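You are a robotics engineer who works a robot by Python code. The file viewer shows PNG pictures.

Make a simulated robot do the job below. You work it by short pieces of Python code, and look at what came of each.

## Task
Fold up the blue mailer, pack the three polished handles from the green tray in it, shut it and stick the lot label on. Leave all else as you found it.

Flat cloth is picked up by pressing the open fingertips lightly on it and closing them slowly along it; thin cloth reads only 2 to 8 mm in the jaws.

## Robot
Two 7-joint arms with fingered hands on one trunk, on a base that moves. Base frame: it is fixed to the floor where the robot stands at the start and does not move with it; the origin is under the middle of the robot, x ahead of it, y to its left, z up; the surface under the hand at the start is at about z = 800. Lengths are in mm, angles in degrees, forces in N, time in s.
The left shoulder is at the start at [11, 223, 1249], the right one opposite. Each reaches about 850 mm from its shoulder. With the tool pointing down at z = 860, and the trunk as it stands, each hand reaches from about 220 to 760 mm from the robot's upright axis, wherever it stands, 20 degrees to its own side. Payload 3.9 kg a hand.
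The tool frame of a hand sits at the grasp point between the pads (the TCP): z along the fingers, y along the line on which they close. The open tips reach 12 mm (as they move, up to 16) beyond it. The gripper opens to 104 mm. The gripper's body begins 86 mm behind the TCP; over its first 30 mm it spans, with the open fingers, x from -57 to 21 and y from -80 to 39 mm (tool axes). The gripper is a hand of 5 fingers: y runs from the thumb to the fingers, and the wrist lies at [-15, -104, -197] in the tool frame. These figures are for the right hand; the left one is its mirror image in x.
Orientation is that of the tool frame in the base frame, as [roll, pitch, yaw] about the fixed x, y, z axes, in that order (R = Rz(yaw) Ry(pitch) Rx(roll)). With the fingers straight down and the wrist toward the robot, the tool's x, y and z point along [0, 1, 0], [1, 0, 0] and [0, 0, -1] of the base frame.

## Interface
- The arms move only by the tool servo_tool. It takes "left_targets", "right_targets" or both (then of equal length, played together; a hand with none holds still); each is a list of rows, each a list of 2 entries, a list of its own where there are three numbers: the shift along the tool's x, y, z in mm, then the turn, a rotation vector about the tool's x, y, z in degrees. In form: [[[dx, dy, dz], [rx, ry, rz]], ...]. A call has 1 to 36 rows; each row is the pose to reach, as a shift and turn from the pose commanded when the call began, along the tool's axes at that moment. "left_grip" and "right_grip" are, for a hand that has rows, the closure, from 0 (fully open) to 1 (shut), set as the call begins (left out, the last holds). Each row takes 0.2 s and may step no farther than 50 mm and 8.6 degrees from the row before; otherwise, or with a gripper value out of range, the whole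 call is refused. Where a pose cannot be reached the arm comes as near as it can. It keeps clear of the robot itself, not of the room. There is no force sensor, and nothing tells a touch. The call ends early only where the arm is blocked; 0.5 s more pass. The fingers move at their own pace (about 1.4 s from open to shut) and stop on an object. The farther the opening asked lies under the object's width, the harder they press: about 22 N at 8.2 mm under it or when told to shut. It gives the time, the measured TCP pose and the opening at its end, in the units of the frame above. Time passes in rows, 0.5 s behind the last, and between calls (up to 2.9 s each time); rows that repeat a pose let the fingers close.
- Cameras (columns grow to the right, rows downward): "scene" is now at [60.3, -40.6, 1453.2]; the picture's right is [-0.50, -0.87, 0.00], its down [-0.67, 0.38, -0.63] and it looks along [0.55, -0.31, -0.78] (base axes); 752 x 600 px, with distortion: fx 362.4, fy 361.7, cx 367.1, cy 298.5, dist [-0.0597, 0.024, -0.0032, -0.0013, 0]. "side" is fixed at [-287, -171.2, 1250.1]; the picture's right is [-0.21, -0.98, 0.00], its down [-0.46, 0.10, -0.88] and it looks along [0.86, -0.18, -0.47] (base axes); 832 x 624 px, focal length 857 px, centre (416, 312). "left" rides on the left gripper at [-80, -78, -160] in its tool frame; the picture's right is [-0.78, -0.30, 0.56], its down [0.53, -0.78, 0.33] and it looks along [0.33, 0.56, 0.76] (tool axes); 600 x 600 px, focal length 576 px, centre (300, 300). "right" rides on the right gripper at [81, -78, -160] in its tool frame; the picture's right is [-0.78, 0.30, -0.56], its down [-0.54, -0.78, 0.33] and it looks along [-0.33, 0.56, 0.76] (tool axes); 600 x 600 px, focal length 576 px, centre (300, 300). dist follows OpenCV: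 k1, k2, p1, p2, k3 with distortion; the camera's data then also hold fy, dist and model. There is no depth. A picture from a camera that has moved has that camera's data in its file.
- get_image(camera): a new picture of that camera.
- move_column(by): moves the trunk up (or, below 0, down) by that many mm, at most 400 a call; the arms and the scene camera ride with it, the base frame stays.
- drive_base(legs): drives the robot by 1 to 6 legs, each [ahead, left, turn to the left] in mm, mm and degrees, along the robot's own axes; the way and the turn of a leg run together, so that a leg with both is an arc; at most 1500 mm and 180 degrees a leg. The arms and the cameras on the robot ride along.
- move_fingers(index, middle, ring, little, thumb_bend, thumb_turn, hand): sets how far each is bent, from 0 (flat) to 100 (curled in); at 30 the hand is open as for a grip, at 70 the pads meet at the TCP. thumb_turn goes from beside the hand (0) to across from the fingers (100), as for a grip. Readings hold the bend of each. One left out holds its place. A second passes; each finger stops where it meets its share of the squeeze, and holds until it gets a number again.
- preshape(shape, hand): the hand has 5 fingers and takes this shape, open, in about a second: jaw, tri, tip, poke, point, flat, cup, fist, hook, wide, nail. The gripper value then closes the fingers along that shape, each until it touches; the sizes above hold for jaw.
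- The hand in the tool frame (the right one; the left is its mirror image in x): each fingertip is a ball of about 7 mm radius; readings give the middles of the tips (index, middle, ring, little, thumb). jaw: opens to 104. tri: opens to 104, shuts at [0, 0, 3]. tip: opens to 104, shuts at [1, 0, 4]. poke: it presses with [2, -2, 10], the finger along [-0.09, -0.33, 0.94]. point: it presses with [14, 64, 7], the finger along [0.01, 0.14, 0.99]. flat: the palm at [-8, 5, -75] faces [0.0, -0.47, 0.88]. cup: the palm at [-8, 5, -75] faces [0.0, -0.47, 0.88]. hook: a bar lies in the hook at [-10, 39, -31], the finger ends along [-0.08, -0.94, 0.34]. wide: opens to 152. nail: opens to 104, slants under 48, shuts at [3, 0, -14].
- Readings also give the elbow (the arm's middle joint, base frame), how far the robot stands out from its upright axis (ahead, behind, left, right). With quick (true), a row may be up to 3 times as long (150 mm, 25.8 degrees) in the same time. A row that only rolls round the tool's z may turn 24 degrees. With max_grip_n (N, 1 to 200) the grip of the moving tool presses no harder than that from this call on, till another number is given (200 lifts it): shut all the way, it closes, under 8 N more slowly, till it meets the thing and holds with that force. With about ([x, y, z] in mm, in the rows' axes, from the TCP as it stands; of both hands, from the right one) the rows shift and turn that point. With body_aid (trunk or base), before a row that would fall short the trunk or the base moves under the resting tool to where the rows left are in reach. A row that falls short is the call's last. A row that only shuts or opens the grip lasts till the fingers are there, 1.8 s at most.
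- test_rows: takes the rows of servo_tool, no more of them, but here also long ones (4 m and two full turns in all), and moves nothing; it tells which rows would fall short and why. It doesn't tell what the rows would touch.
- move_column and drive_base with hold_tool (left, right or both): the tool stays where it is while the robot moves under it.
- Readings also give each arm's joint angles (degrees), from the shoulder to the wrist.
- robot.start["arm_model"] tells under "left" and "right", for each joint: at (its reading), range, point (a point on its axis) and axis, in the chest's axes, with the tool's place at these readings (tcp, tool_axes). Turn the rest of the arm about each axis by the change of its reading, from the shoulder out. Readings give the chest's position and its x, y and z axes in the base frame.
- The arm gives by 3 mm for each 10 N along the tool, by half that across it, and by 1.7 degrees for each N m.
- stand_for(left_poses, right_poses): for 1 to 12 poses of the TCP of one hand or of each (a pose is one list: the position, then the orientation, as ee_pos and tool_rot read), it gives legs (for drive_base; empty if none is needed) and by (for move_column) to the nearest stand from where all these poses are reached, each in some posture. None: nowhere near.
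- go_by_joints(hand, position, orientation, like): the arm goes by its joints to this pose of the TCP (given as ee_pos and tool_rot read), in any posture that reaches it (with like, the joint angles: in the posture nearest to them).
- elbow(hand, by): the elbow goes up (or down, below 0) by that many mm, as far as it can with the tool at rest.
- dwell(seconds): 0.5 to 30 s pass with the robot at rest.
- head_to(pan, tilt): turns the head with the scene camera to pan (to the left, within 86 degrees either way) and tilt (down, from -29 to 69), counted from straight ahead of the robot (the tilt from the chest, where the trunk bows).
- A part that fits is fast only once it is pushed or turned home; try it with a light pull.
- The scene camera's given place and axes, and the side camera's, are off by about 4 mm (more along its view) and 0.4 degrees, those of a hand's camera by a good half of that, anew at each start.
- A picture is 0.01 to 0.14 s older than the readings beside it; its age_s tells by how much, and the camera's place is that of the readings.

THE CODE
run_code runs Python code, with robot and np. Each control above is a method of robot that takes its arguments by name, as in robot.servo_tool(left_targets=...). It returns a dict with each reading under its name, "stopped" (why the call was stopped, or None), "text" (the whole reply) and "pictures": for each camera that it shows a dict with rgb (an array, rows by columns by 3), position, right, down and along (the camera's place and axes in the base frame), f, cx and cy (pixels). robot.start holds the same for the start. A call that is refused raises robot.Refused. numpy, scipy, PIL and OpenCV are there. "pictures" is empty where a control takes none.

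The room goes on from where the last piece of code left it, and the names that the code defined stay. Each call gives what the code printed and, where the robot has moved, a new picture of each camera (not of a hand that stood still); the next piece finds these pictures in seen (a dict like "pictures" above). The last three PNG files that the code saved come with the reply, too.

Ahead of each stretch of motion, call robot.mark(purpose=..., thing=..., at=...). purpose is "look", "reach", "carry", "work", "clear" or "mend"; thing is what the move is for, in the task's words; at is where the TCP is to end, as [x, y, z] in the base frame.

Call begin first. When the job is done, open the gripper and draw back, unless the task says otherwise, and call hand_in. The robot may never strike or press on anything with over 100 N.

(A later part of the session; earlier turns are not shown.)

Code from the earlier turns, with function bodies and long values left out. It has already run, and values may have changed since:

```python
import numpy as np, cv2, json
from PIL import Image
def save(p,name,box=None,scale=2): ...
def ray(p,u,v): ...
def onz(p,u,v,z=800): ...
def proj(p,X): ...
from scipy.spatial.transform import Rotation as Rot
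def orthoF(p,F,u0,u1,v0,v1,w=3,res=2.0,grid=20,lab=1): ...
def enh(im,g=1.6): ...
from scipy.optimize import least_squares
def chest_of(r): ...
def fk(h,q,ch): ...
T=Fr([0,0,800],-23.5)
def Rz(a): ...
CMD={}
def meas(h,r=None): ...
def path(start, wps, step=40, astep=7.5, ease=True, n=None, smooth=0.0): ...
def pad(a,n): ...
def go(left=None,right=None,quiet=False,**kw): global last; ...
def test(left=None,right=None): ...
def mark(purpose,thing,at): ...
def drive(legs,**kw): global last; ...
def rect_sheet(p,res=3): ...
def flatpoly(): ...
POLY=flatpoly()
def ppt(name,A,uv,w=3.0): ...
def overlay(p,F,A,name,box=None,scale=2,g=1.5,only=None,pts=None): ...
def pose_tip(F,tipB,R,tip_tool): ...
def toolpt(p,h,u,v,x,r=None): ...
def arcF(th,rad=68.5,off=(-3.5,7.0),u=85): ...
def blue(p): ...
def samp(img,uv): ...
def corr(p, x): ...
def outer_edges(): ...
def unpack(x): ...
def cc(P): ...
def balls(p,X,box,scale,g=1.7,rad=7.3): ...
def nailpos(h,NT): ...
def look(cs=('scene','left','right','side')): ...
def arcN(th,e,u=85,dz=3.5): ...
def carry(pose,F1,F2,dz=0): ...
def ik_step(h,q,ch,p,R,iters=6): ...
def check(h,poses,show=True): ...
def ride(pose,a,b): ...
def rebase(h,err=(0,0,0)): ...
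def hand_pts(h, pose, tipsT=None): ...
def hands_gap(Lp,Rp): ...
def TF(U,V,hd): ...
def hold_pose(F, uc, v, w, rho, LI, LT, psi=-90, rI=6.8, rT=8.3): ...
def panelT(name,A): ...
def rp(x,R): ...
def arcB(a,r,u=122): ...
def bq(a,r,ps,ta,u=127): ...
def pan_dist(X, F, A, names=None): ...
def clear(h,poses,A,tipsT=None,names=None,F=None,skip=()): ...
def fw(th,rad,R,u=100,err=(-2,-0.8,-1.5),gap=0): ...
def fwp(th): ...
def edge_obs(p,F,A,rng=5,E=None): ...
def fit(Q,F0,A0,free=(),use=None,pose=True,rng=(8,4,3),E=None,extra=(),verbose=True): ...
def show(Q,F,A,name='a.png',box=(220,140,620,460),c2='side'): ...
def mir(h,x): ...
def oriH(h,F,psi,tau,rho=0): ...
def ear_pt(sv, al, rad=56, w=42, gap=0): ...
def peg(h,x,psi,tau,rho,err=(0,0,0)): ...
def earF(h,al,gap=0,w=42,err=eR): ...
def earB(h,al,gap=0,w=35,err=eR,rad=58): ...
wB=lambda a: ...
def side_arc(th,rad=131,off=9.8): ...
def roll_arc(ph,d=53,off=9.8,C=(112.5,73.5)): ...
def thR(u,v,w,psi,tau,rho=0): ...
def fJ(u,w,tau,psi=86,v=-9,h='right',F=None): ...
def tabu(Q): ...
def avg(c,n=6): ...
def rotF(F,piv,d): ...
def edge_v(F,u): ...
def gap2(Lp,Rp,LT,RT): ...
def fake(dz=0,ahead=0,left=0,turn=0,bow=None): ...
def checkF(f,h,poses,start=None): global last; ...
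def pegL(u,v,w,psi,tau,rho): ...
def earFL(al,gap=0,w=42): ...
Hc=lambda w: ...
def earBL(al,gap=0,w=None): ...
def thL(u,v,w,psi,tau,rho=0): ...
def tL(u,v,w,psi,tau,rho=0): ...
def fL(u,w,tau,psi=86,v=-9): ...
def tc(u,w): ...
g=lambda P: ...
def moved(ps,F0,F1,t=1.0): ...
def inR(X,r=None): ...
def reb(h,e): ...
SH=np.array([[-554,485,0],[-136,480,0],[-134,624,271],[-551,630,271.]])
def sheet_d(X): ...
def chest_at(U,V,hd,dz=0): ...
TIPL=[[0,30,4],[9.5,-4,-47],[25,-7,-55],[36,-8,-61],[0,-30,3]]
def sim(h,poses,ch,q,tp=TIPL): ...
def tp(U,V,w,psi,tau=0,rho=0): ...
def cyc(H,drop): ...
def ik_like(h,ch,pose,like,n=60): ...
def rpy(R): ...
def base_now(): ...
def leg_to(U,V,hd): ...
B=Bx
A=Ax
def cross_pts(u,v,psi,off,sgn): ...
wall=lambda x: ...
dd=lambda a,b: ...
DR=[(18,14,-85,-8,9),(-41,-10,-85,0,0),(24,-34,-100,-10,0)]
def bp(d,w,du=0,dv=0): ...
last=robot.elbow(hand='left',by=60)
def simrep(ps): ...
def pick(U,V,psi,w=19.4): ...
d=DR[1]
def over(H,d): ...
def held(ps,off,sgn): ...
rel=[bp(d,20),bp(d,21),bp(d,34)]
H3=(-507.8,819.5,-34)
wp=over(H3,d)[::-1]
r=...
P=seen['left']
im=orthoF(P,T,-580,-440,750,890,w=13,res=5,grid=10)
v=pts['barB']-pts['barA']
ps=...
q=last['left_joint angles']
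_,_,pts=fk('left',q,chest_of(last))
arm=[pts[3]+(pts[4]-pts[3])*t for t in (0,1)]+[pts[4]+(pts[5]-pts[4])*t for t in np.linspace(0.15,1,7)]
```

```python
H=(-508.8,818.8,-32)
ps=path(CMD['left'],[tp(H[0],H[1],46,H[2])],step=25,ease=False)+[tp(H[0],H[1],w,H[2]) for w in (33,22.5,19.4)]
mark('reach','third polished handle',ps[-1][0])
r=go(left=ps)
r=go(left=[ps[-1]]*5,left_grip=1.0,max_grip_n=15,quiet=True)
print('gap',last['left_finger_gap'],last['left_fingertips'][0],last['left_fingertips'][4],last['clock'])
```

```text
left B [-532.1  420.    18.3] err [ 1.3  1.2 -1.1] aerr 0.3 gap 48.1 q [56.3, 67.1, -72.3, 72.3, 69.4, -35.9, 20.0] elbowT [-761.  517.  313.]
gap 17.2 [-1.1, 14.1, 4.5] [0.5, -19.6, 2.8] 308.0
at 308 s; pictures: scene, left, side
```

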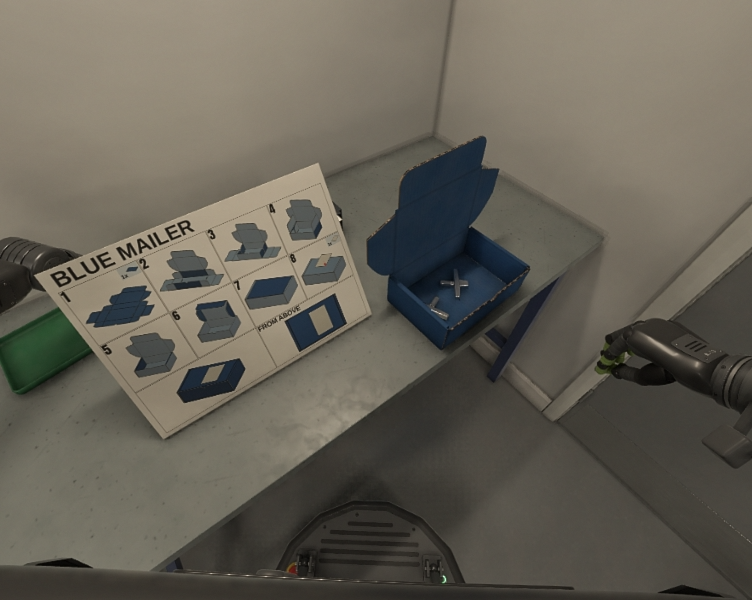

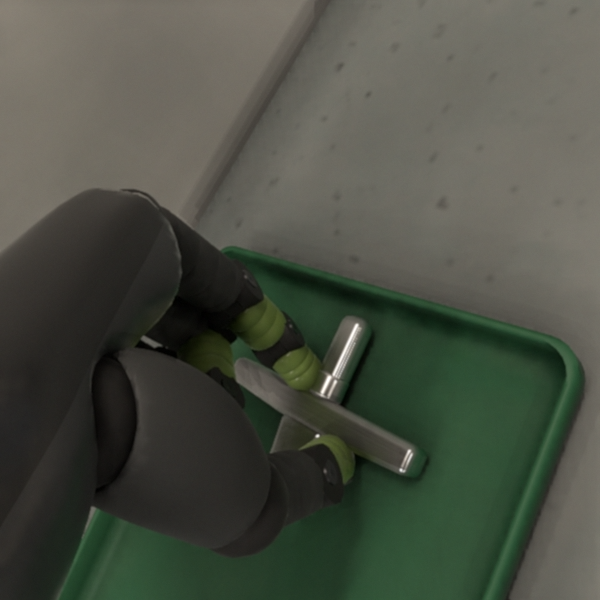

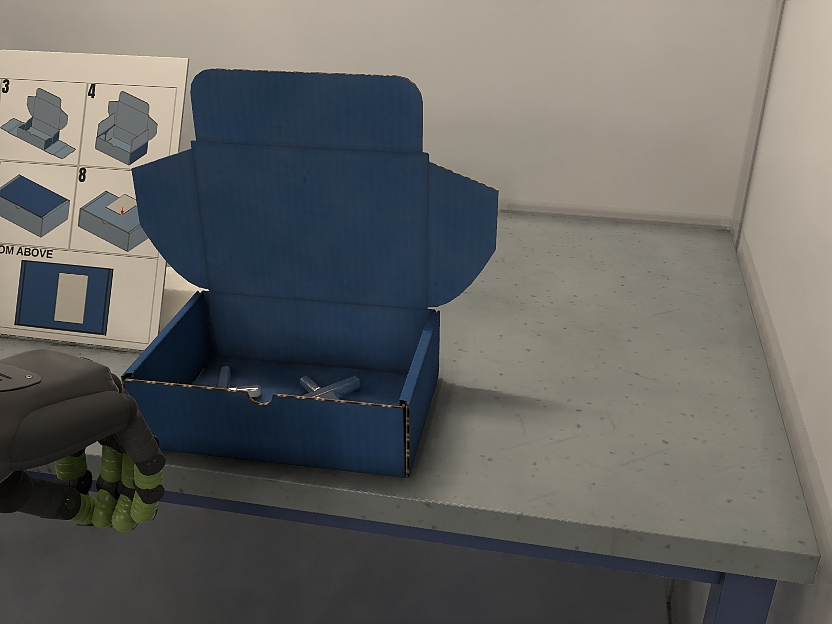

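```python
Ps=avg('scene',4) if True else seen['scene']
im=orthoF(Ps,B,-125,125,-90,90,w=13,res=4,grid=20); 
d3=DR[2]
def drawc(im,pts,u0,v1,res,col):
    for c,r_ in pts: cv2.circle(im,(int((c[0]-u0)*res),int((v1-c[1])*res)),int(r_*res),col,1)
P=seen['left']
pts={}
for n,px in dict(barA=(237,367),barB=(420,467),stem=(357,320)).items():
    pts[n]=T.L(onz(P,px[0],px[1],T.W([0,0,13])[2])); print(n,pts[n].round(1))
v=pts['barA']-pts['barB']; off=np.degrees(np.arctan2(v[1],v[0]))-90-H[2]; print(off,(pts['barA']+pts['barB'])/2)
drawc(im,cross_pts(d3[0]+1.5,d3[1]+1,d3[2],off,-1),-125,90,4,(255,0,0))
save(enh(im) if False else im,'o.png')
```

```text
barA [-513.   859.6   13. ]
barB [-503.5  777.9   13. ]
stem [-475.1  822.9   13. ]
38.61787420934158 [-508.27372224  818.74386191   13.        ]
at 308 s; pictures: o.png
```

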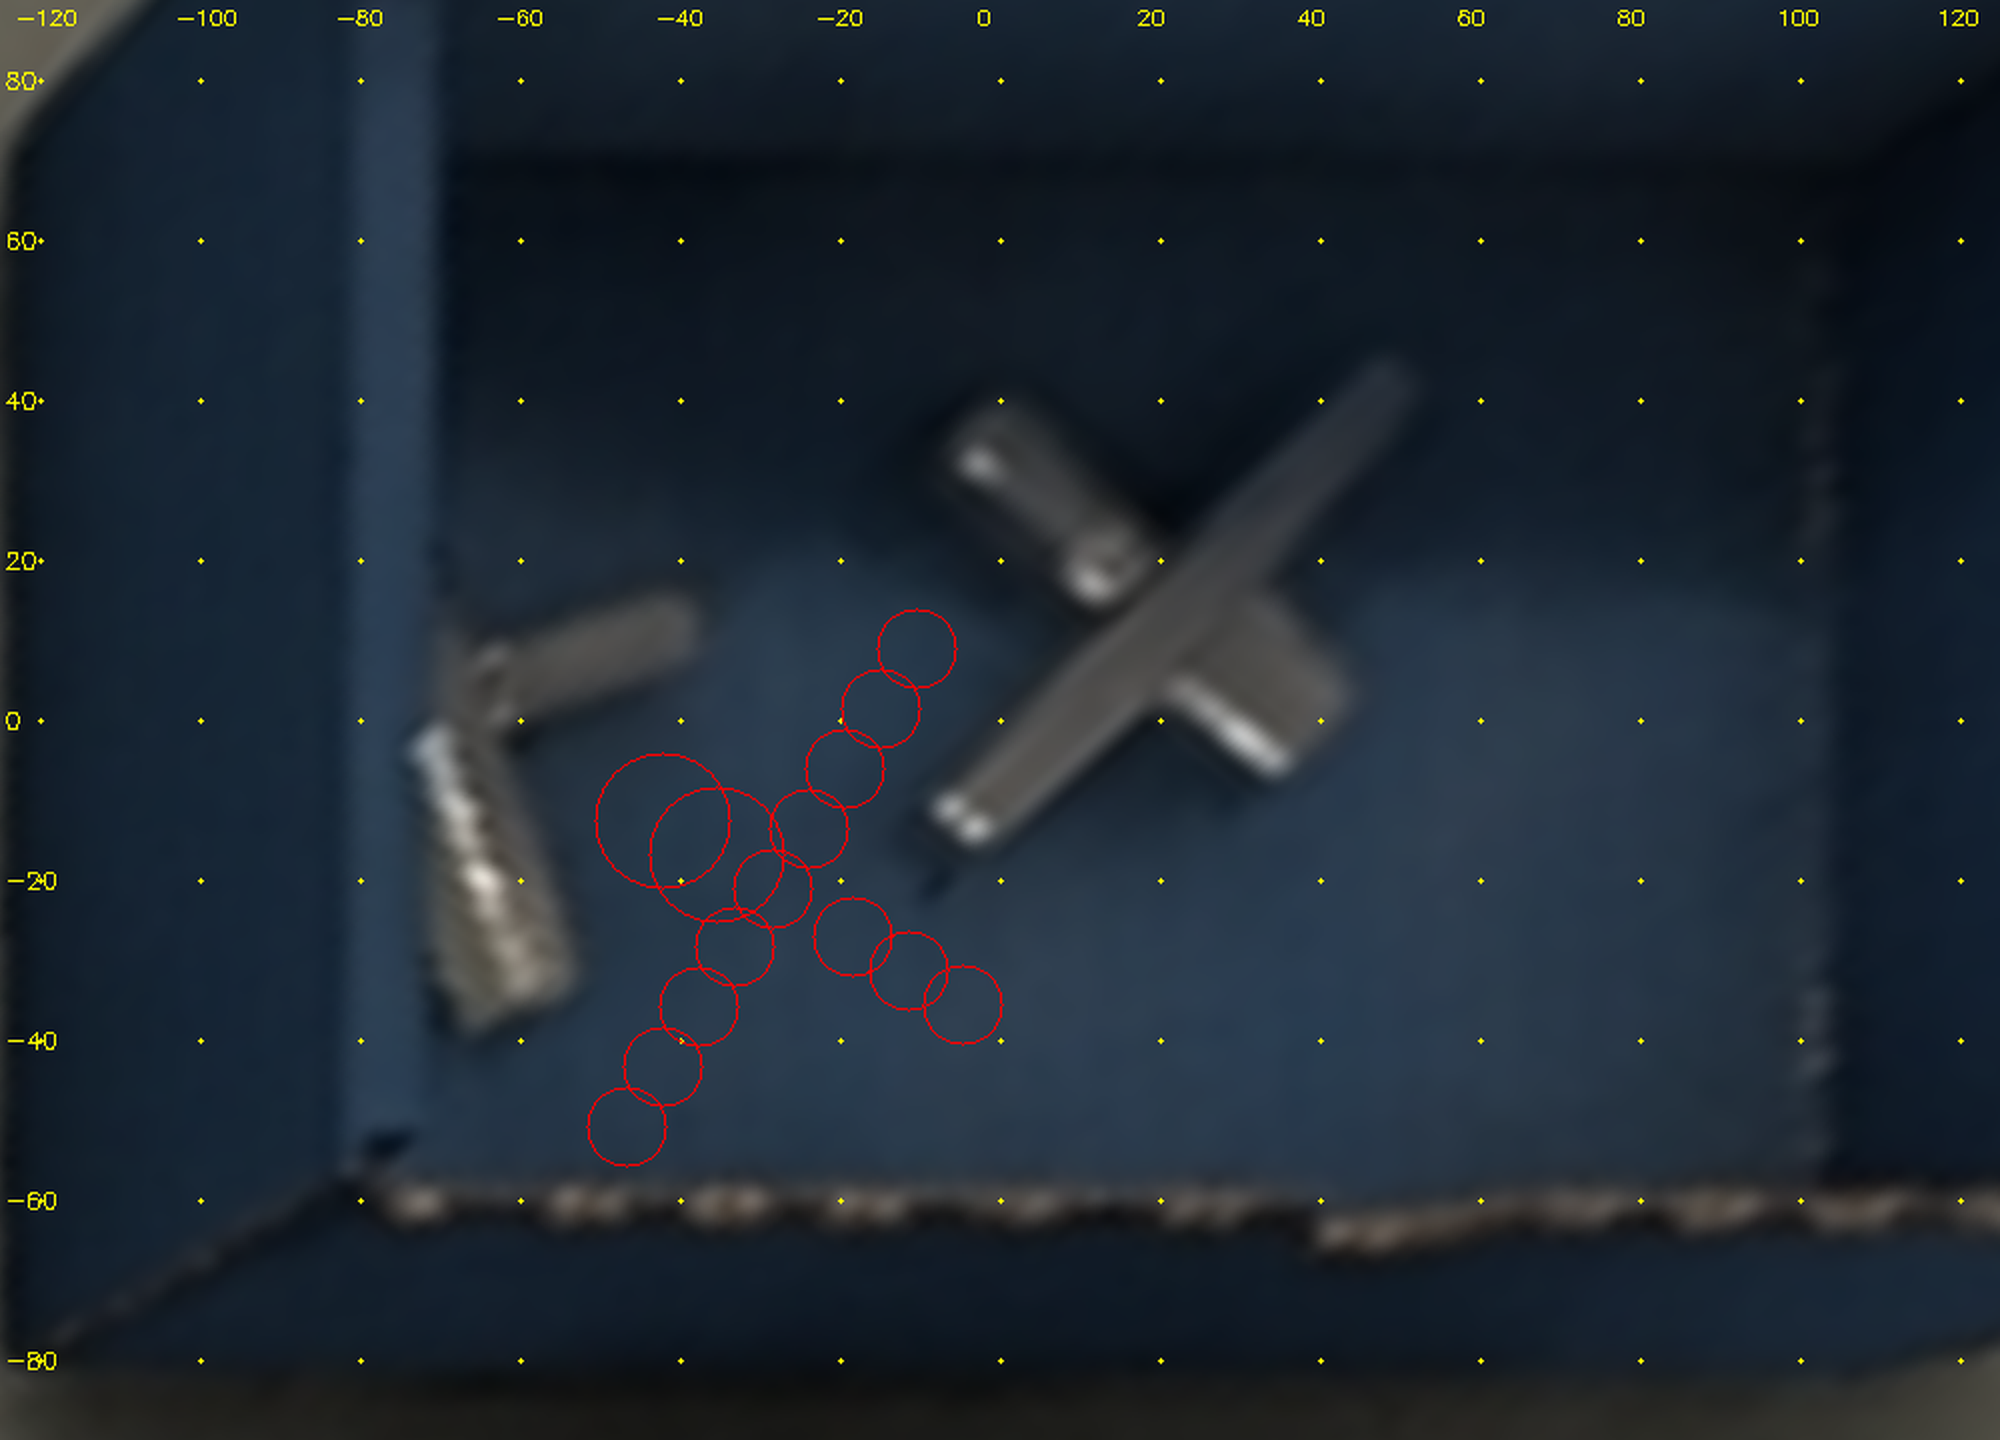

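```python
print({k:np.round(v,1).tolist() for k,v in POLY.items() if k in ('lid','tuck','dustR','front')})
print({k:v for k,v in last.items() if k not in ('pictures','text')})
print(T.hd,B.hd,T.L(B.o))
```

```text
{'front': [[-116, -77], [116, -77], [116, -148], [-116, -148]], 'lid': [[-109.5, 148.5], [109.5, 148.5], [109.5, 299.0], [-109.5, 299.0]], 'tuck': [[-103, 299], [103, 299], [103, 346], [98, 359], [85, 364], [-85, 364], [-98, 359], [-103, 346]], 'dustR': [[108, 150], [118, 152], [132, 159], [146, 174], [159, 193], [171, 215], [171, 271], [108, 292]]}
{'stopped': None, 'clock': 308.0, 'left_ee_pos': [954.3, 138.3, 816.5], 'left_tool_rot': [179.9, 0.1, 34.7], 'left_finger_gap': 17.2, 'left_shape': 'tip', 'left_bend': [64.0, 100.0, 100.0, 100.0, 61.0, 100.0], 'left_fingertips': [[-1.1, 14.1, 4.5], [8.0, -3.1, -57.3], [24.8, -5.4, -64.1], [35.8, -7.3, -68.9], [0.5, -19.6, 2.8]], 'left_joint angles': [56.3, 67.1, -72.3, 72.3, 69.4, -35.9, 20.0], 'left_elbow': [777.4, 491.7, 1112.9], 'right_ee_pos': [107.0, -65.5, 930.5], 'right_tool_rot': [164.8, -0.1, 52.1], 'right_finger_gap': 0.0, 'right_shape': 'jaw', 'right_bend': [71.0, 71.0, 71.0, 71.0, 73.0, 100.0], 'right_fingertips': [[6.2, 1.0, 2.7], [-10.8, 2.4, 4.2], [-27.1, 3.1, -1.0], [-43.0, 5.7, -12.5], [-1.8, 0.7, 0.8]], 'right_joint angles': [-31.9, 47.7, 34.6, 135.0, 69.2, -57.3, -10.8], 'right_elbow': [-206.1, 239.6, 1005.8], "left joints allow a turn about the tool's z of": [0.0, -120.0], 'trunk travel left (down, up)': [-306.0, 85.0], 'robot x, y, heading': [256.2, 379.3, -63.4], 'stands out': [575.0, 364.0, 583.0, 547.0], 'chest position': [244.4, 399.2, 1192.4], 'chest axes': [[0.4529, -0.8912, -0.0272], [0.8915, 0.4531, -0.0006], [0.0129, -0.024, 0.9996]], 'head pan, tilt': [2.1, 50.1]}
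-23.5 -21.948366669489392 [ 35.78534096 414.57686429  -1.58637419]
at 308 s; pictures: none, as the robot has not moved
```

```python
fT=np.array([0,0.883,0.469]); nT=np.array([0,-0.469,0.883])
def oriFN(F,f,n):
    f=np.array(f,float); f/=np.linalg.norm(f); n=np.array(n,float); n-=f*(n@f); n/=np.linalg.norm(n)
    return F.R@np.c_[np.cross(f,n),f,n]@np.c_[[1,0,0],fT,nT].T
PADT=np.array([-8,95,-15.])   # provisional: pad point of the flat hand's middle finger
def lidpt(al,s,d):
    a=np.radians(al); return np.array([77-s*np.cos(a)-d*np.sin(a),73+s*np.sin(a)-d*np.cos(a)])
def flap_pose(h,u,al,s,d,gam,toe=0,F=None):
    F=F or B; m=1 if h=='right' else -1; g=np.radians(gam); t=np.radians(toe)
    v,w=lidpt(al,s,d); f=np.array([m*np.sin(t),np.cos(g)*np.cos(t),-np.sin(g)*np.cos(t)])
    R=oriFN(F,f,[-m,0,0]); return pose_tip(F,[m*u,v,w],R,mir(h,PADT))
def simarm(h,poses,ch,q):
    out=[]
    for p,R in poses:
        q=ik_step(h,q,ch,p,R); p1,R1,pts=fk(h,q,ch)
        out.append(np.r_[T.L(pts[3]),T.L(pts[5]),np.linalg.norm(pts[5]-pts[1]),np.linalg.norm(p1-p),q])
    return np.array(out)
RNG={h:np.array(robot.start['arm_model'][h]['range']) for h in ('left','right')}
def rep2(h,o,tag=''):
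    mg=np.minimum(o[:,8:]-RNG[h][:,0],RNG[h][:,1]-o[:,8:]).min(0)
    print(tag,h,'elbU %.0f..%.0f elbz %.0f wrU %.0f reach %.0f..%.0f'%(o[:,0].min(),o[:,0].max(),o[:,2].min(),o[:,3].max(),o[:,6].min(),o[:,6].max()),'margin',mg.round().astype(int),'q',o[-1,8:].round().astype(int))
print(RNG)
Rr=rel_=None
cur=last['robot x, y, heading']
for (U,V,hd,dz) in [(-80,20,-33,-70),(-80,-30,-33,-70),(-40,-30,-25,-70),(-80,-30,-33,0)]:
  for gam in (55,40):
    ch=chest_at(U,V,hd,dz); b=T.W([U,V,0]); print('--',U,V,hd,dz,gam)
    for h in ('right','left'):
        st=ride(CMD[h] if h=='right' else tp(-320,475,315,-62,-3),cur,[b[0],b[1],hd]); st=(st[0]+[0,0,dz+70],st[1])
        q0=last[h+'_joint angles'] if h=='right' else [70,20,-80,100,50,-90,60]
        q0=ik_like(h,ch,st,q0)
        p0=flap_pose(h,185,90,105,0,gam)
        o=simarm(h,path(st,[p0]),ch,q0)
        ps=path(p0,[flap_pose(h,108,90,105,0,gam)])+[flap_pose(h,108,al,105,0,gam-(90-al)) for al in range(85,30,-5)]
        o2=simarm(h,ps,ch,o[-1,8:]); rep2(h,o2)
```

```text
{'left': array([[ -66.,  170.],
       [ -23.,  147.],
       [-147.,  147.],
       [   2.,  144.],
       [-164.,  164.],
       [-115.,  115.],
       [-172.,  172.]]), 'right': array([[ -66.,  170.],
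       [ -23.,  147.],
       [-147.,  147.],
       [   2.,  144.],
       [-164.,  164.],
       [-115.,  115.],
       [-172.,  172.]])}
-- -80 20 -33 -70 55
 right elbU 345..385 elbz 142 wrU 277 reach 241..365 margin [ 41  59 123   1  92  25  49] q [-25  43 -15 130  28   2  90]
 left elbU -471..-389 elbz 151 wrU -132 reach 229..308 margin [107  49  33  -1 104  14 -10] q [  46   26 -114  129  -60 -100  182]
-- -80 20 -33 -70 40
 right elbU 332..377 elbz 118 wrU 278 reach 255..364 margin [ 45  59 119   4 100  37  57] q [-17  45 -28 117  31  28  79]
 left elbU -470..-394 elbz 119 wrU -133 reach 229..367 margin [ 99  51  42  -1  83  18 -11] q [  33   29 -105  116  -81  -88  183]
-- -80 -30 -33 -70 55
 right elbU 335..361 elbz 121 wrU 277 reach 282..412 margin [ 54  54 121  10  96  25  55] q [-12  42 -20 125  35  -2  86]
 left elbU -466..-404 elbz 144 wrU -132 reach 259..344 margin [106  53  48   5 106  25  -8] q [ 40  32 -99 126 -58 -84 180]
-- -80 -30 -33 -70 40
 right elbU 325..360 elbz 106 wrU 278 reach 296..388 margin [ 57  55 113  13 102  38  62] q [ -5  44 -34 111  37  25  77]
 left elbU -471..-402 elbz 115 wrU -133 reach 271..380 margin [ 94  52  56   7  83  26 -13] q [ 28  31 -91 113 -81 -75 185]
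-- -40 -30 -25 -70 55
 right elbU 353..400 elbz 119 wrU 277 reach 248..371 margin [ 43  56 125   3  98  23  46] q [-23  33 -13 130   8  -5 105]
 left elbU -453..-397 elbz 133 wrU -132 reach 262..358 margin [ 97  51  58   6 104  29  -6] q [ 31  36 -89 127 -60 -68 178]
-- -40 -30 -25 -70 40
 right elbU 342..390 elbz 100 wrU 278 reach 262..367 margin [ 45  54 130   6 108  34  55] q [-20  31 -17 116  16  20  88]
 left elbU -460..-398 elbz 106 wrU -133 reach 274..378 margin [ 86  51  67   8  77  32 -17] q [ 20  33 -80 114 -87 -58 189]
-- -80 -30 -33 0 55
 right elbU 299..366 elbz 164 wrU 277 reach 327..426 margin [ 54  48 109  19 104  28  65] q [ -5  47 -38 111  56  16  67]
 left elbU -473..-412 elbz 178 wrU -132 reach 301..385 margin [ 88  54  60  13  95  33 -15] q [ 22  31 -87 112 -69 -70 187]
-- -80 -30 -33 0 40
 right elbU 278..381 elbz 152 wrU 278 reach 342..454 margin [57 46 90 22 95 42 75] q [  7  46 -57  95  49  42  70]
 left elbU -477..-412 elbz 156 wrU -133 reach 302..446 margin [ 79  50  68  14  70  37 -26] q [ 14  27 -79  97 -94 -66 198]
at 308 s; pictures: none, as the robot has not moved
```

```python
print(robot.start['arm_model']['left']['at'])
cur=last['robot x, y, heading']
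lift=[tp(H[0],H[1],w,H[2]) for w in (23,32,50)]
ov=over(H,DR[2])
carry=lift+path(lift[-1],ov[:3]+[tp(-340,480,325,-55,-3)],step=42,smooth=0.9)
oc=simarm('left',carry,chest_of(last),last['left_joint angles']); rep2('left',oc); simrep(carry)
for (U,V,hd,dz) in [(-80,-30,-33,-70),(-80,-10,-33,0),(-50,-30,-28,-30)]:
    ch=chest_at(U,V,hd,dz); b=T.W([U,V,0]); print('--',U,V,hd,dz)
    st=ride(carry[-1],cur,[b[0],b[1],hd]); print(B.L(st[0]).round())
    q=ik_like('left',ch,st,oc[-1,8:])
    for psi in (-45,):
        d3=(66,-22,psi,0,0)
        ps=path(st,[bp(d3,200,-50,-40),bp(d3,110),bp(d3,20)]); o=simarm('left',ps,ch,q); rep2('left',o,'place')
        p0=flap_pose('left',185,90,105,0,45)
        ps=path(ps[-1],[bp(d3,130),p0]); o=simarm('left',ps,ch,o[-1,8:]); rep2('left',o,'to flap')
        ps=path(p0,[flap_pose('left',108,90,105,0,45)])+[flap_pose('left',108,al,105,0,45-(90-al)) for al in range(85,30,-5)]
        o2=simarm('left',ps,ch,o[-1,8:]); rep2('left',o2)
```

```text
[83.83, 17.75, -87.75, 98.12, 47.5, -85.04, 81.51]
 left elbU -851..-688 elbz 314 wrU -442 reach 282..530 margin [ 80  58  75  10  67  22 113] q [ 90  56 -58 134  75 -93  59]
19 reach 282..530 arm 43 hand 47 wall 49 [ 57.  56. -72.  73.  69. -93.  -9.] [ 90.  89. -53. 134.  97. -36.  59.]
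-- -80 -30 -33 -70
[-223.  -41.  325.]
place left elbU -509..-282 elbz 241 wrU 20 reach 284..467 margin [ 78  32  57  10  88  20 108] q [ 68   9 -90  92  35 -64  57]
to flap left elbU -470..-282 elbz 202 wrU 20 reach 282..461 margin [ 93  33  58  10 118  29  17] q [ 46  41 -42 134  36 -86 155]
 left elbU -456..-390 elbz 113 wrU -132 reach 267..360 margin [ 93  50  59   7  89  23 -10] q [ 27  32 -88 118 -75 -73 182]
-- -80 -10 -33 0
[-222.  -21.  325.]
place left elbU -523..-278 elbz 273 wrU 20 reach 268..492 margin [ 90  31  54   7 101  27 107] q [ 58   8 -93  85  27 -58  58]
to flap left elbU -475..-280 elbz 230 wrU 20 reach 287..483 margin [ 96  31  55  11 127  37  20] q [ 30  40 -42 133  24 -78 152]
 left elbU -461..-396 elbz 153 wrU -132 reach 292..419 margin [ 75  49  70  12  73  30 -20] q [  9  28 -77 104 -91 -63 192]
-- -50 -30 -28 -30
[-227.  -52.  325.]
place left elbU -513..-278 elbz 257 wrU 20 reach 273..483 margin [ 85  31  56   8  95  25 110] q [ 62   8 -91  87  33 -58  52]
to flap left elbU -460..-280 elbz 219 wrU 20 reach 305..476 margin [ 99  32  57  14 121  38  26] q [ 38  40 -41 130  34 -77 146]
 left elbU -448..-387 elbz 129 wrU -132 reach 289..393 margin [ 75  49  77  11  75  31 -18] q [  9  31 -70 110 -89 -53 190]
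at 308 s; pictures: none, as the robot has not moved
```

```python
def ik_solve(h,ch,pose,q0,wq=0.02):
    lo,hi=RNG[h][:,0]+3,RNG[h][:,1]-3
    def res(q):
        p,R,_=fk(h,q,ch); return np.r_[p-pose[0],200*Rot.from_matrix(R@pose[1].T).as_rotvec(),wq*(q-q0)]
    s=least_squares(res,np.clip(q0,lo+.1,hi-.1),bounds=(lo,hi)); return s.x,np.linalg.norm(s.fun[:6])
def flapseq(h,gam,rot=1.0):
    p0=flap_pose(h,185,90,105,0,gam)
    return [p0]+path(p0,[flap_pose(h,108,90,105,0,gam)])+[flap_pose(h,108,al,105,0,gam-rot*(90-al)) for al in range(85,30,-5)]
for (U,V,hd,dz) in [(-30,-40,-26,-30),(-30,-40,-26,0),(-70,-40,-30,-30)]:
  for gam in (45,):
    ch=chest_at(U,V,hd,dz); print('--',U,V,hd,dz,gam)
    for h in ('right','left'):
        ps=flapseq(h,gam)
        for q0 in ([10,30,-10,120,30,-30,90],[10,15,0,120,40,-60,90],[20,45,-30,120,20,-40,110],[10,25,-10,120,-150,60,-90]):
            q,e=ik_solve(h,ch,ps[0],np.array(q0,float))
            o=simarm(h,ps,ch,q); rep2(h,o,'%.1f %s'%(e,q.round().astype(int)))
```

```text
-- -30 -40 -26 -30 45
0.0 [ 26  41 -13 117  58 -74 109] right elbU 334..407 elbz 135 wrU 291 reach 294..389 margin [ 48  51 125  12 106  37  54] q [-18  28 -19 111   8  16  96]
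0.0 [ 23  25  -1 117  50 -87  99] right elbU 297..368 elbz 109 wrU 291 reach 294..389 margin [ 48  41 120  12 114  27  65] q [-15  35 -27 111  36  19  71]
0.0 [ 31  51 -24 117  62 -63 115] right elbU 312..447 elbz 128 wrU 291 reach 294..389 margin [ 46  46 115  12 102  45  46] q [-20  23 -15 111 -13  17 114]
0.0 [  24   30   -4  117 -127   84  -78] right elbU 318..358 elbz 118 wrU 291 reach 294..389 margin [ 49  45 123  12  12  30  70] q [ -16   32  -24  111 -152  -18 -102]
0.0 [ 25  20 -19 127  30 -88 121] left elbU -355..-171 elbz 102 wrU -132 reach 294..393 margin [ 39   8 107  12  97  25  30] q [-27 -15 -10 110 -67  23 135]
0.0 [ 22   9 -11 127  25 -94 110] left elbU -305..-224 elbz 93 wrU -132 reach 294..394 margin [ 41  18 114  12 123  21  54] q [-25  -5 -17 110 -41  14 115]
0.0 [ 32  34 -31 127  35 -80 135] left elbU -419..-354 elbz 110 wrU -133 reach 294..394 margin [ 57  45  96  12  59  30 -25] q [  -9   22  -45  110 -105  -29  197]
0.0 [  23   13  -14  127 -153   92  -66] left elbU -321..-212 elbz 96 wrU -132 reach 294..394 margin [ 41  16 112  12 -65  23 106] q [ -25   -7  -16  110 -229  -16  -58]
-- -30 -40 -26 0 45
0.0 [ 21  39 -13 115  56 -70 106] right elbU 333..400 elbz 162 wrU 291 reach 314..418 margin [ 49  50 125  16 108  41  57] q [-17  27 -22 104  11  22  93]
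0.0 [ 19  24  -1 115  49 -83  95] right elbU 291..372 elbz 137 wrU 291 reach 314..418 margin [ 49  40 114  16 115  31  69] q [-12  36 -33 104  39  26  70]
0.0 [ 27  50 -26 115  60 -59 113] right elbU 305..443 elbz 154 wrU 291 reach 314..418 margin [ 47  45 114  16 104  49  48] q [-19  22 -16 104 -10  21 110]
0.0 [  19   29   -4  115 -129   79  -81] right elbU 312..359 elbz 146 wrU 291 reach 314..418 margin [ 49  44 118  16  14  34  69] q [ -14   33  -29  104 -150  -24 -103]
0.0 [ 20  20 -19 124  28 -83 119] left elbU -353..-184 elbz 130 wrU -132 reach 313..422 margin [ 40  10 110  16 110  30  40] q [-26 -13 -10 103 -54  24 123]
0.0 [ 17   9 -11 124  23 -88 107] left elbU -295..-223 elbz 122 wrU -132 reach 313..422 margin [ 42  18 117  16 131  27  60] q [-24  -5 -16 103 -33  19 107]
0.0 [ 27  33 -31 124  33 -75 133] left elbU -419..-331 elbz 135 wrU -132 reach 313..422 margin [ 51  38  99  16  49  35 -36] q [  -9   20  -44  103 -115  -30  208]
0.0 [  18   13  -14  124 -155   86  -68] left elbU -318..-211 elbz 124 wrU -132 reach 313..422 margin [ 41  15 115  16 -56  28 104] q [ -25   -8  -14  103 -220  -20  -67]
-- -70 -40 -30 -30 45
0.0 [ 29  40 -14 111  63 -74 101] right elbU 339..373 elbz 151 wrU 291 reach 313..402 margin [ 54  56 118  16 101  39  60] q [-11  39 -29 108  30  21  83]
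0.0 [ 27  26  -1 111  55 -87  93] right elbU 264..394 elbz 110 wrU 291 reach 313..402 margin [52 43 99 16 93 28 70] q [  1  50 -48 108  60  32  60]
0.0 [ 33  49 -24 111  67 -64 106] right elbU 322..407 elbz 147 wrU 291 reach 313..402 margin [ 52  57 116  16  97  46  55] q [-14  34 -22 108  10  19 100]
0.0 [  27   30   -4  111 -123   83  -84] right elbU 287..379 elbz 120 wrU 291 reach 312..402 margin [ 53  46 106  16  26  31  53] q [  -4   47  -41  108 -128  -28 -114]
0.0 [ 24  15 -19 128  23 -92 122] left elbU -367..-298 elbz 98 wrU -132 reach 300..401 margin [ 48  28 103  13  49  23 -26] q [ -15   11  -38  108 -115  -24  198]
0.0 [ 21   5 -13 128  18 -96 112] left elbU -331..-181 elbz 91 wrU -132 reach 300..401 margin [ 37   1 110  13  98  19  38] q [-29 -22  -9 109 -66  24 127]
0.0 [ 31  29 -31 128  29 -84 138] left elbU -424..-356 elbz 112 wrU -132 reach 300..401 margin [ 67  41  88  13  71  27 -17] q [  1  24 -59 109 -93 -45 189]
0.0 [  22    9  -15  128 -160   94  -64] left elbU -345..-157 elbz 93 wrU -132 reach 300..401 margin [ 36  -4 108  13 -93  21 108] q [ -30  -27   -6  108 -253  -29  -49]
at 308 s; pictures: none, as the robot has not moved
```

```python
h1=cross_pts(22,14,-47.5,0,-1)   # handle 1: bar at -47.5 deg
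h1=[(np.array([22,14.])+np.array([0.69,0.72])*s,5) for s in np.linspace(-37,37,9)]+[(np.array([22,14.])+np.array([0.72,-0.69])*s,9) for s in (8,17)]+[(np.array([22,14.])-np.array([0.72,-0.69])*s,5.5) for s in (12,20,29)]
h2=cross_pts(-69,3,-20.5,39,-1)
best=[]
for psi in range(-70,31,10):
  for u in range(20,90,4):
    for v in range(-44,40,4):
        c=cross_pts(u,v,psi,38.6,-1); a=np.radians(psi); y=np.array([-np.sin(a),np.cos(a)])
        c2=c+[(np.array([u,v])+y*27,7),(np.array([u,v])-y*29,8.5)]
        m=min(np.linalg.norm(p-q)-r-s for p,r in c2 for q,s in h1+h2)
        mw=min(min(104-p[0]-r,p[1]+66-r,72-p[1]-r) for p,r in c)
        best.append((round(min(m,mw),1),u,v,psi))
best.sort(reverse=True)
for b_ in best[:10]:
    print(b_,clear('left',[bp((b_[1],b_[2],b_[3],0,0),w) for w in (18,40,70,100)],A,TIPL))
Q=dict(scene=avg('scene',4),side=avg('side',4),right=avg('right',4))
p,R=meas('right')
ims=[]
for c,box in (('scene',(580,300,700,420)),('side',(0,340,200,540)),('right',(150,150,600,600))):
    im=cv2.resize(enh(Q[c]['rgb'],1.6)[box[1]:box[3],box[0]:box[2]],(700,700),interpolation=cv2.INTER_CUBIC); s=700/(box[2]-box[0])
    for j,(cc,r_) in enumerate(hand_pts('right',(p,R))):
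        if j<7 or j in (10,11,12): continue
        uv=(proj(Q[c],cc)-box[:2]+0.5)*s; rr=r_*Q[c]['f']/((cc-Q[c]['position'])@Q[c]['along'])*s
        cv2.circle(im,tuple(int(x) for x in uv),int(rr),(255,80,40),1,cv2.LINE_AA); cv2.putText(im,str(j),tuple(int(x) for x in uv),0,0.4,(255,255,0),1)
    ims.append(im)
Image.fromarray(np.hstack(ims)).save('a.png')
```

```text
(np.float64(8.4), 64, -16, -20) {'front': (3.0, 0, 14), 'floor': (3.7, 0, 23), 'inR': (14.9, 0, 15), 'topR': (17.8, 0, 15), 'earBR': (18.4, 0, 15)}
(np.float64(7.5), 64, -20, -20) {'front': (-1.0, 0, 14), 'floor': (3.7, 0, 23), 'inR': (14.9, 0, 15), 'topR': (17.8, 0, 15), 'earBR': (18.4, 0, 15)}
(np.float64(7.3), 64, -16, -30) {'floor': (3.7, 0, 23), 'front': (6.6, 0, 14), 'inR': (7.7, 0, 15), 'topR': (11.1, 0, 15), 'earBR': (11.2, 0, 15)}
(np.float64(7.1), 68, -24, -70) {'inR': (-10.2, 0, 15), 'earFR': (-9.1, 0, 15), 'outR': (-8.3, 0, 15), 'topR': (-2.0, 0, 15), 'earBR': (-1.7, 0, 16)}
(np.float64(7.0), 68, -20, -70) {'inR': (-10.2, 0, 15), 'outR': (-8.3, 0, 15), 'earFR': (-7.6, 0, 15), 'earBR': (-2.4, 0, 16), 'topR': (-2.0, 0, 15)}
(np.float64(6.8), 64, -12, -20) {'floor': (3.7, 0, 23), 'front': (7.0, 0, 14), 'inR': (14.9, 0, 15), 'topR': (17.8, 0, 15), 'earBR': (18.4, 0, 15)}
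(np.float64(6.6), 64, -24, -70) {'inR': (-10.8, 0, 15), 'earFR': (-6.9, 0, 15), 'outR': (-4.3, 0, 15), 'topR': (-1.8, 0, 15), 'earBR': (2.0, 0, 16)}
(np.float64(6.4), 68, -12, -10) {'floor': (3.7, 0, 23), 'front': (4.9, 0, 14), 'inR': (18.7, 0, 15), 'topR': (21.5, 0, 15), 'earBR': (22.2, 0, 15)}
(np.float64(6.4), 68, -16, -10) {'front': (0.9, 0, 14), 'floor': (3.7, 0, 23), 'inR': (18.7, 0, 15), 'topR': (21.5, 0, 15), 'earBR': (22.2, 0, 15)}
(np.float64(6.4), 64, -20, -30) {'front': (2.6, 0, 14), 'floor': (3.7, 0, 23), 'inR': (7.7, 0, 15), 'topR': (11.1, 0, 15), 'earBR': (11.2, 0, 15)}
at 308 s; pictures: none, as the robot has not moved
```

```python
import os; print(os.getcwd(),[f for f in os.listdir('.') if f.endswith('png')][:20])
save(np.hstack(ims),'hand1.png')
```

```text
/workdir/runs/start0 ['a.png', 'c.png', 'o.png', 'b.png']
at 308 s; pictures: none, as the robot has not moved
```

View /workdir/runs/start0/a.png

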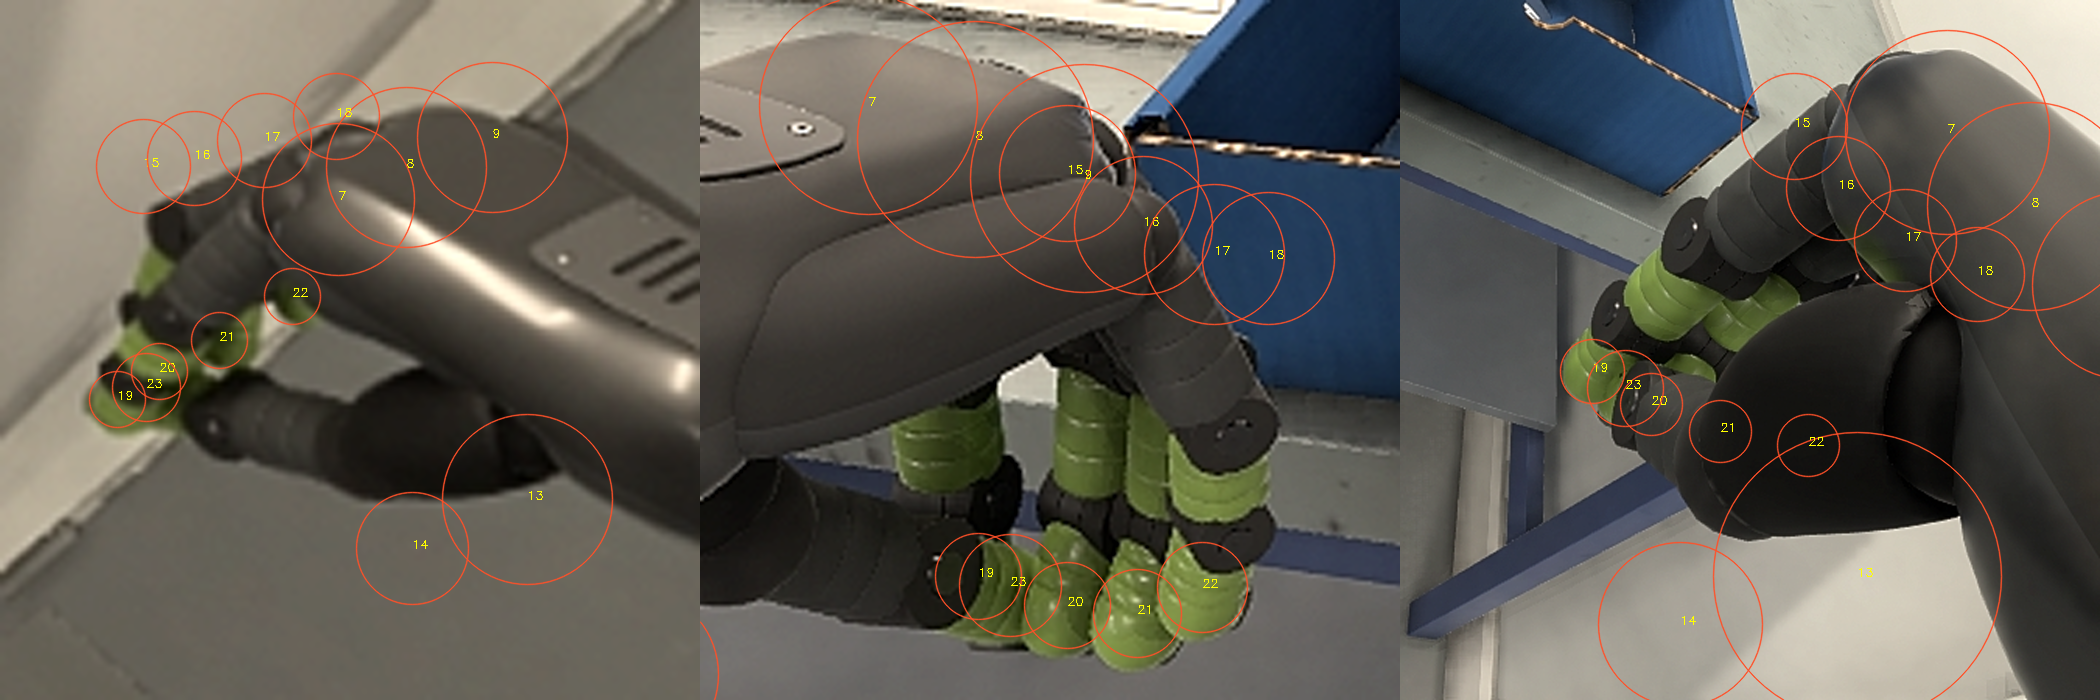

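```python
p,R=meas('right')
def ontool(P,px,x):
    o,d_=ray(P,px[0],px[1]); o=R.T@(o-p); d_=R.T@d_; return o+d_*(x-o[0])/d_[0]
f3=lambda a,b:((a-1400)/1.5556+150-0.5,b/1.5556+150-0.5)
for n,px,x in (('PIP',f3(1688,238),13),('DIP',f3(1610,312),13),('tip',f3(1592,370),6),('MCP',f3(1835,125),13),('thIP',f3(1632,408),6)):
    print(n,[ontool(Q['right'],px,x+e).round(1) for e in (-2,0,2)])
f1=lambda a,b:(a/5.833+580-0.5,b/5.833+300-0.5)
f2=lambda a,b:((a-700)/3.5-0.5,b/3.5+340-0.5)
im=orthoF(Q['right'],type('X',(),{'W':staticmethod(lambda X:p+np.stack([X[...,2],X[...,0],-X[...,1]],-1)@R.T)}),-90,70,-20,130,w=9,res=5,grid=10)
im2=orthoF(Q['scene'],type('X',(),{'W':staticmethod(lambda X:p+np.stack([X[...,2],X[...,0],-X[...,1]],-1)@R.T)}),-90,70,-20,130,w=4,res=5,grid=10)
Image.fromarray(np.hstack([enh(im,1.5),enh(im2,1.5)])).save('b.png')
```

```text
PIP [array([ 11. ,  21.7, -28.2]), array([ 13. ,  18.8, -31.9]), array([ 15. ,  15.9, -35.6])]
DIP [array([11. , 11. , -5.5]), array([13. ,  8.4, -9.9]), array([ 15. ,   5.8, -14.3])]
tip [array([4., 4., 8.]), array([6. , 1.8, 3.7]), array([ 8. , -0.4, -0.7])]
MCP [array([ 11. ,  31.1, -66.1]), array([ 13. ,  27.9, -68.8]), array([ 15. ,  24.8, -71.4])]
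thIP [array([  4. , -10.3, -15.4]), array([  6. , -12.1, -19.2]), array([  8. , -13.9, -22.9])]
at 308 s; pictures: b.png
```

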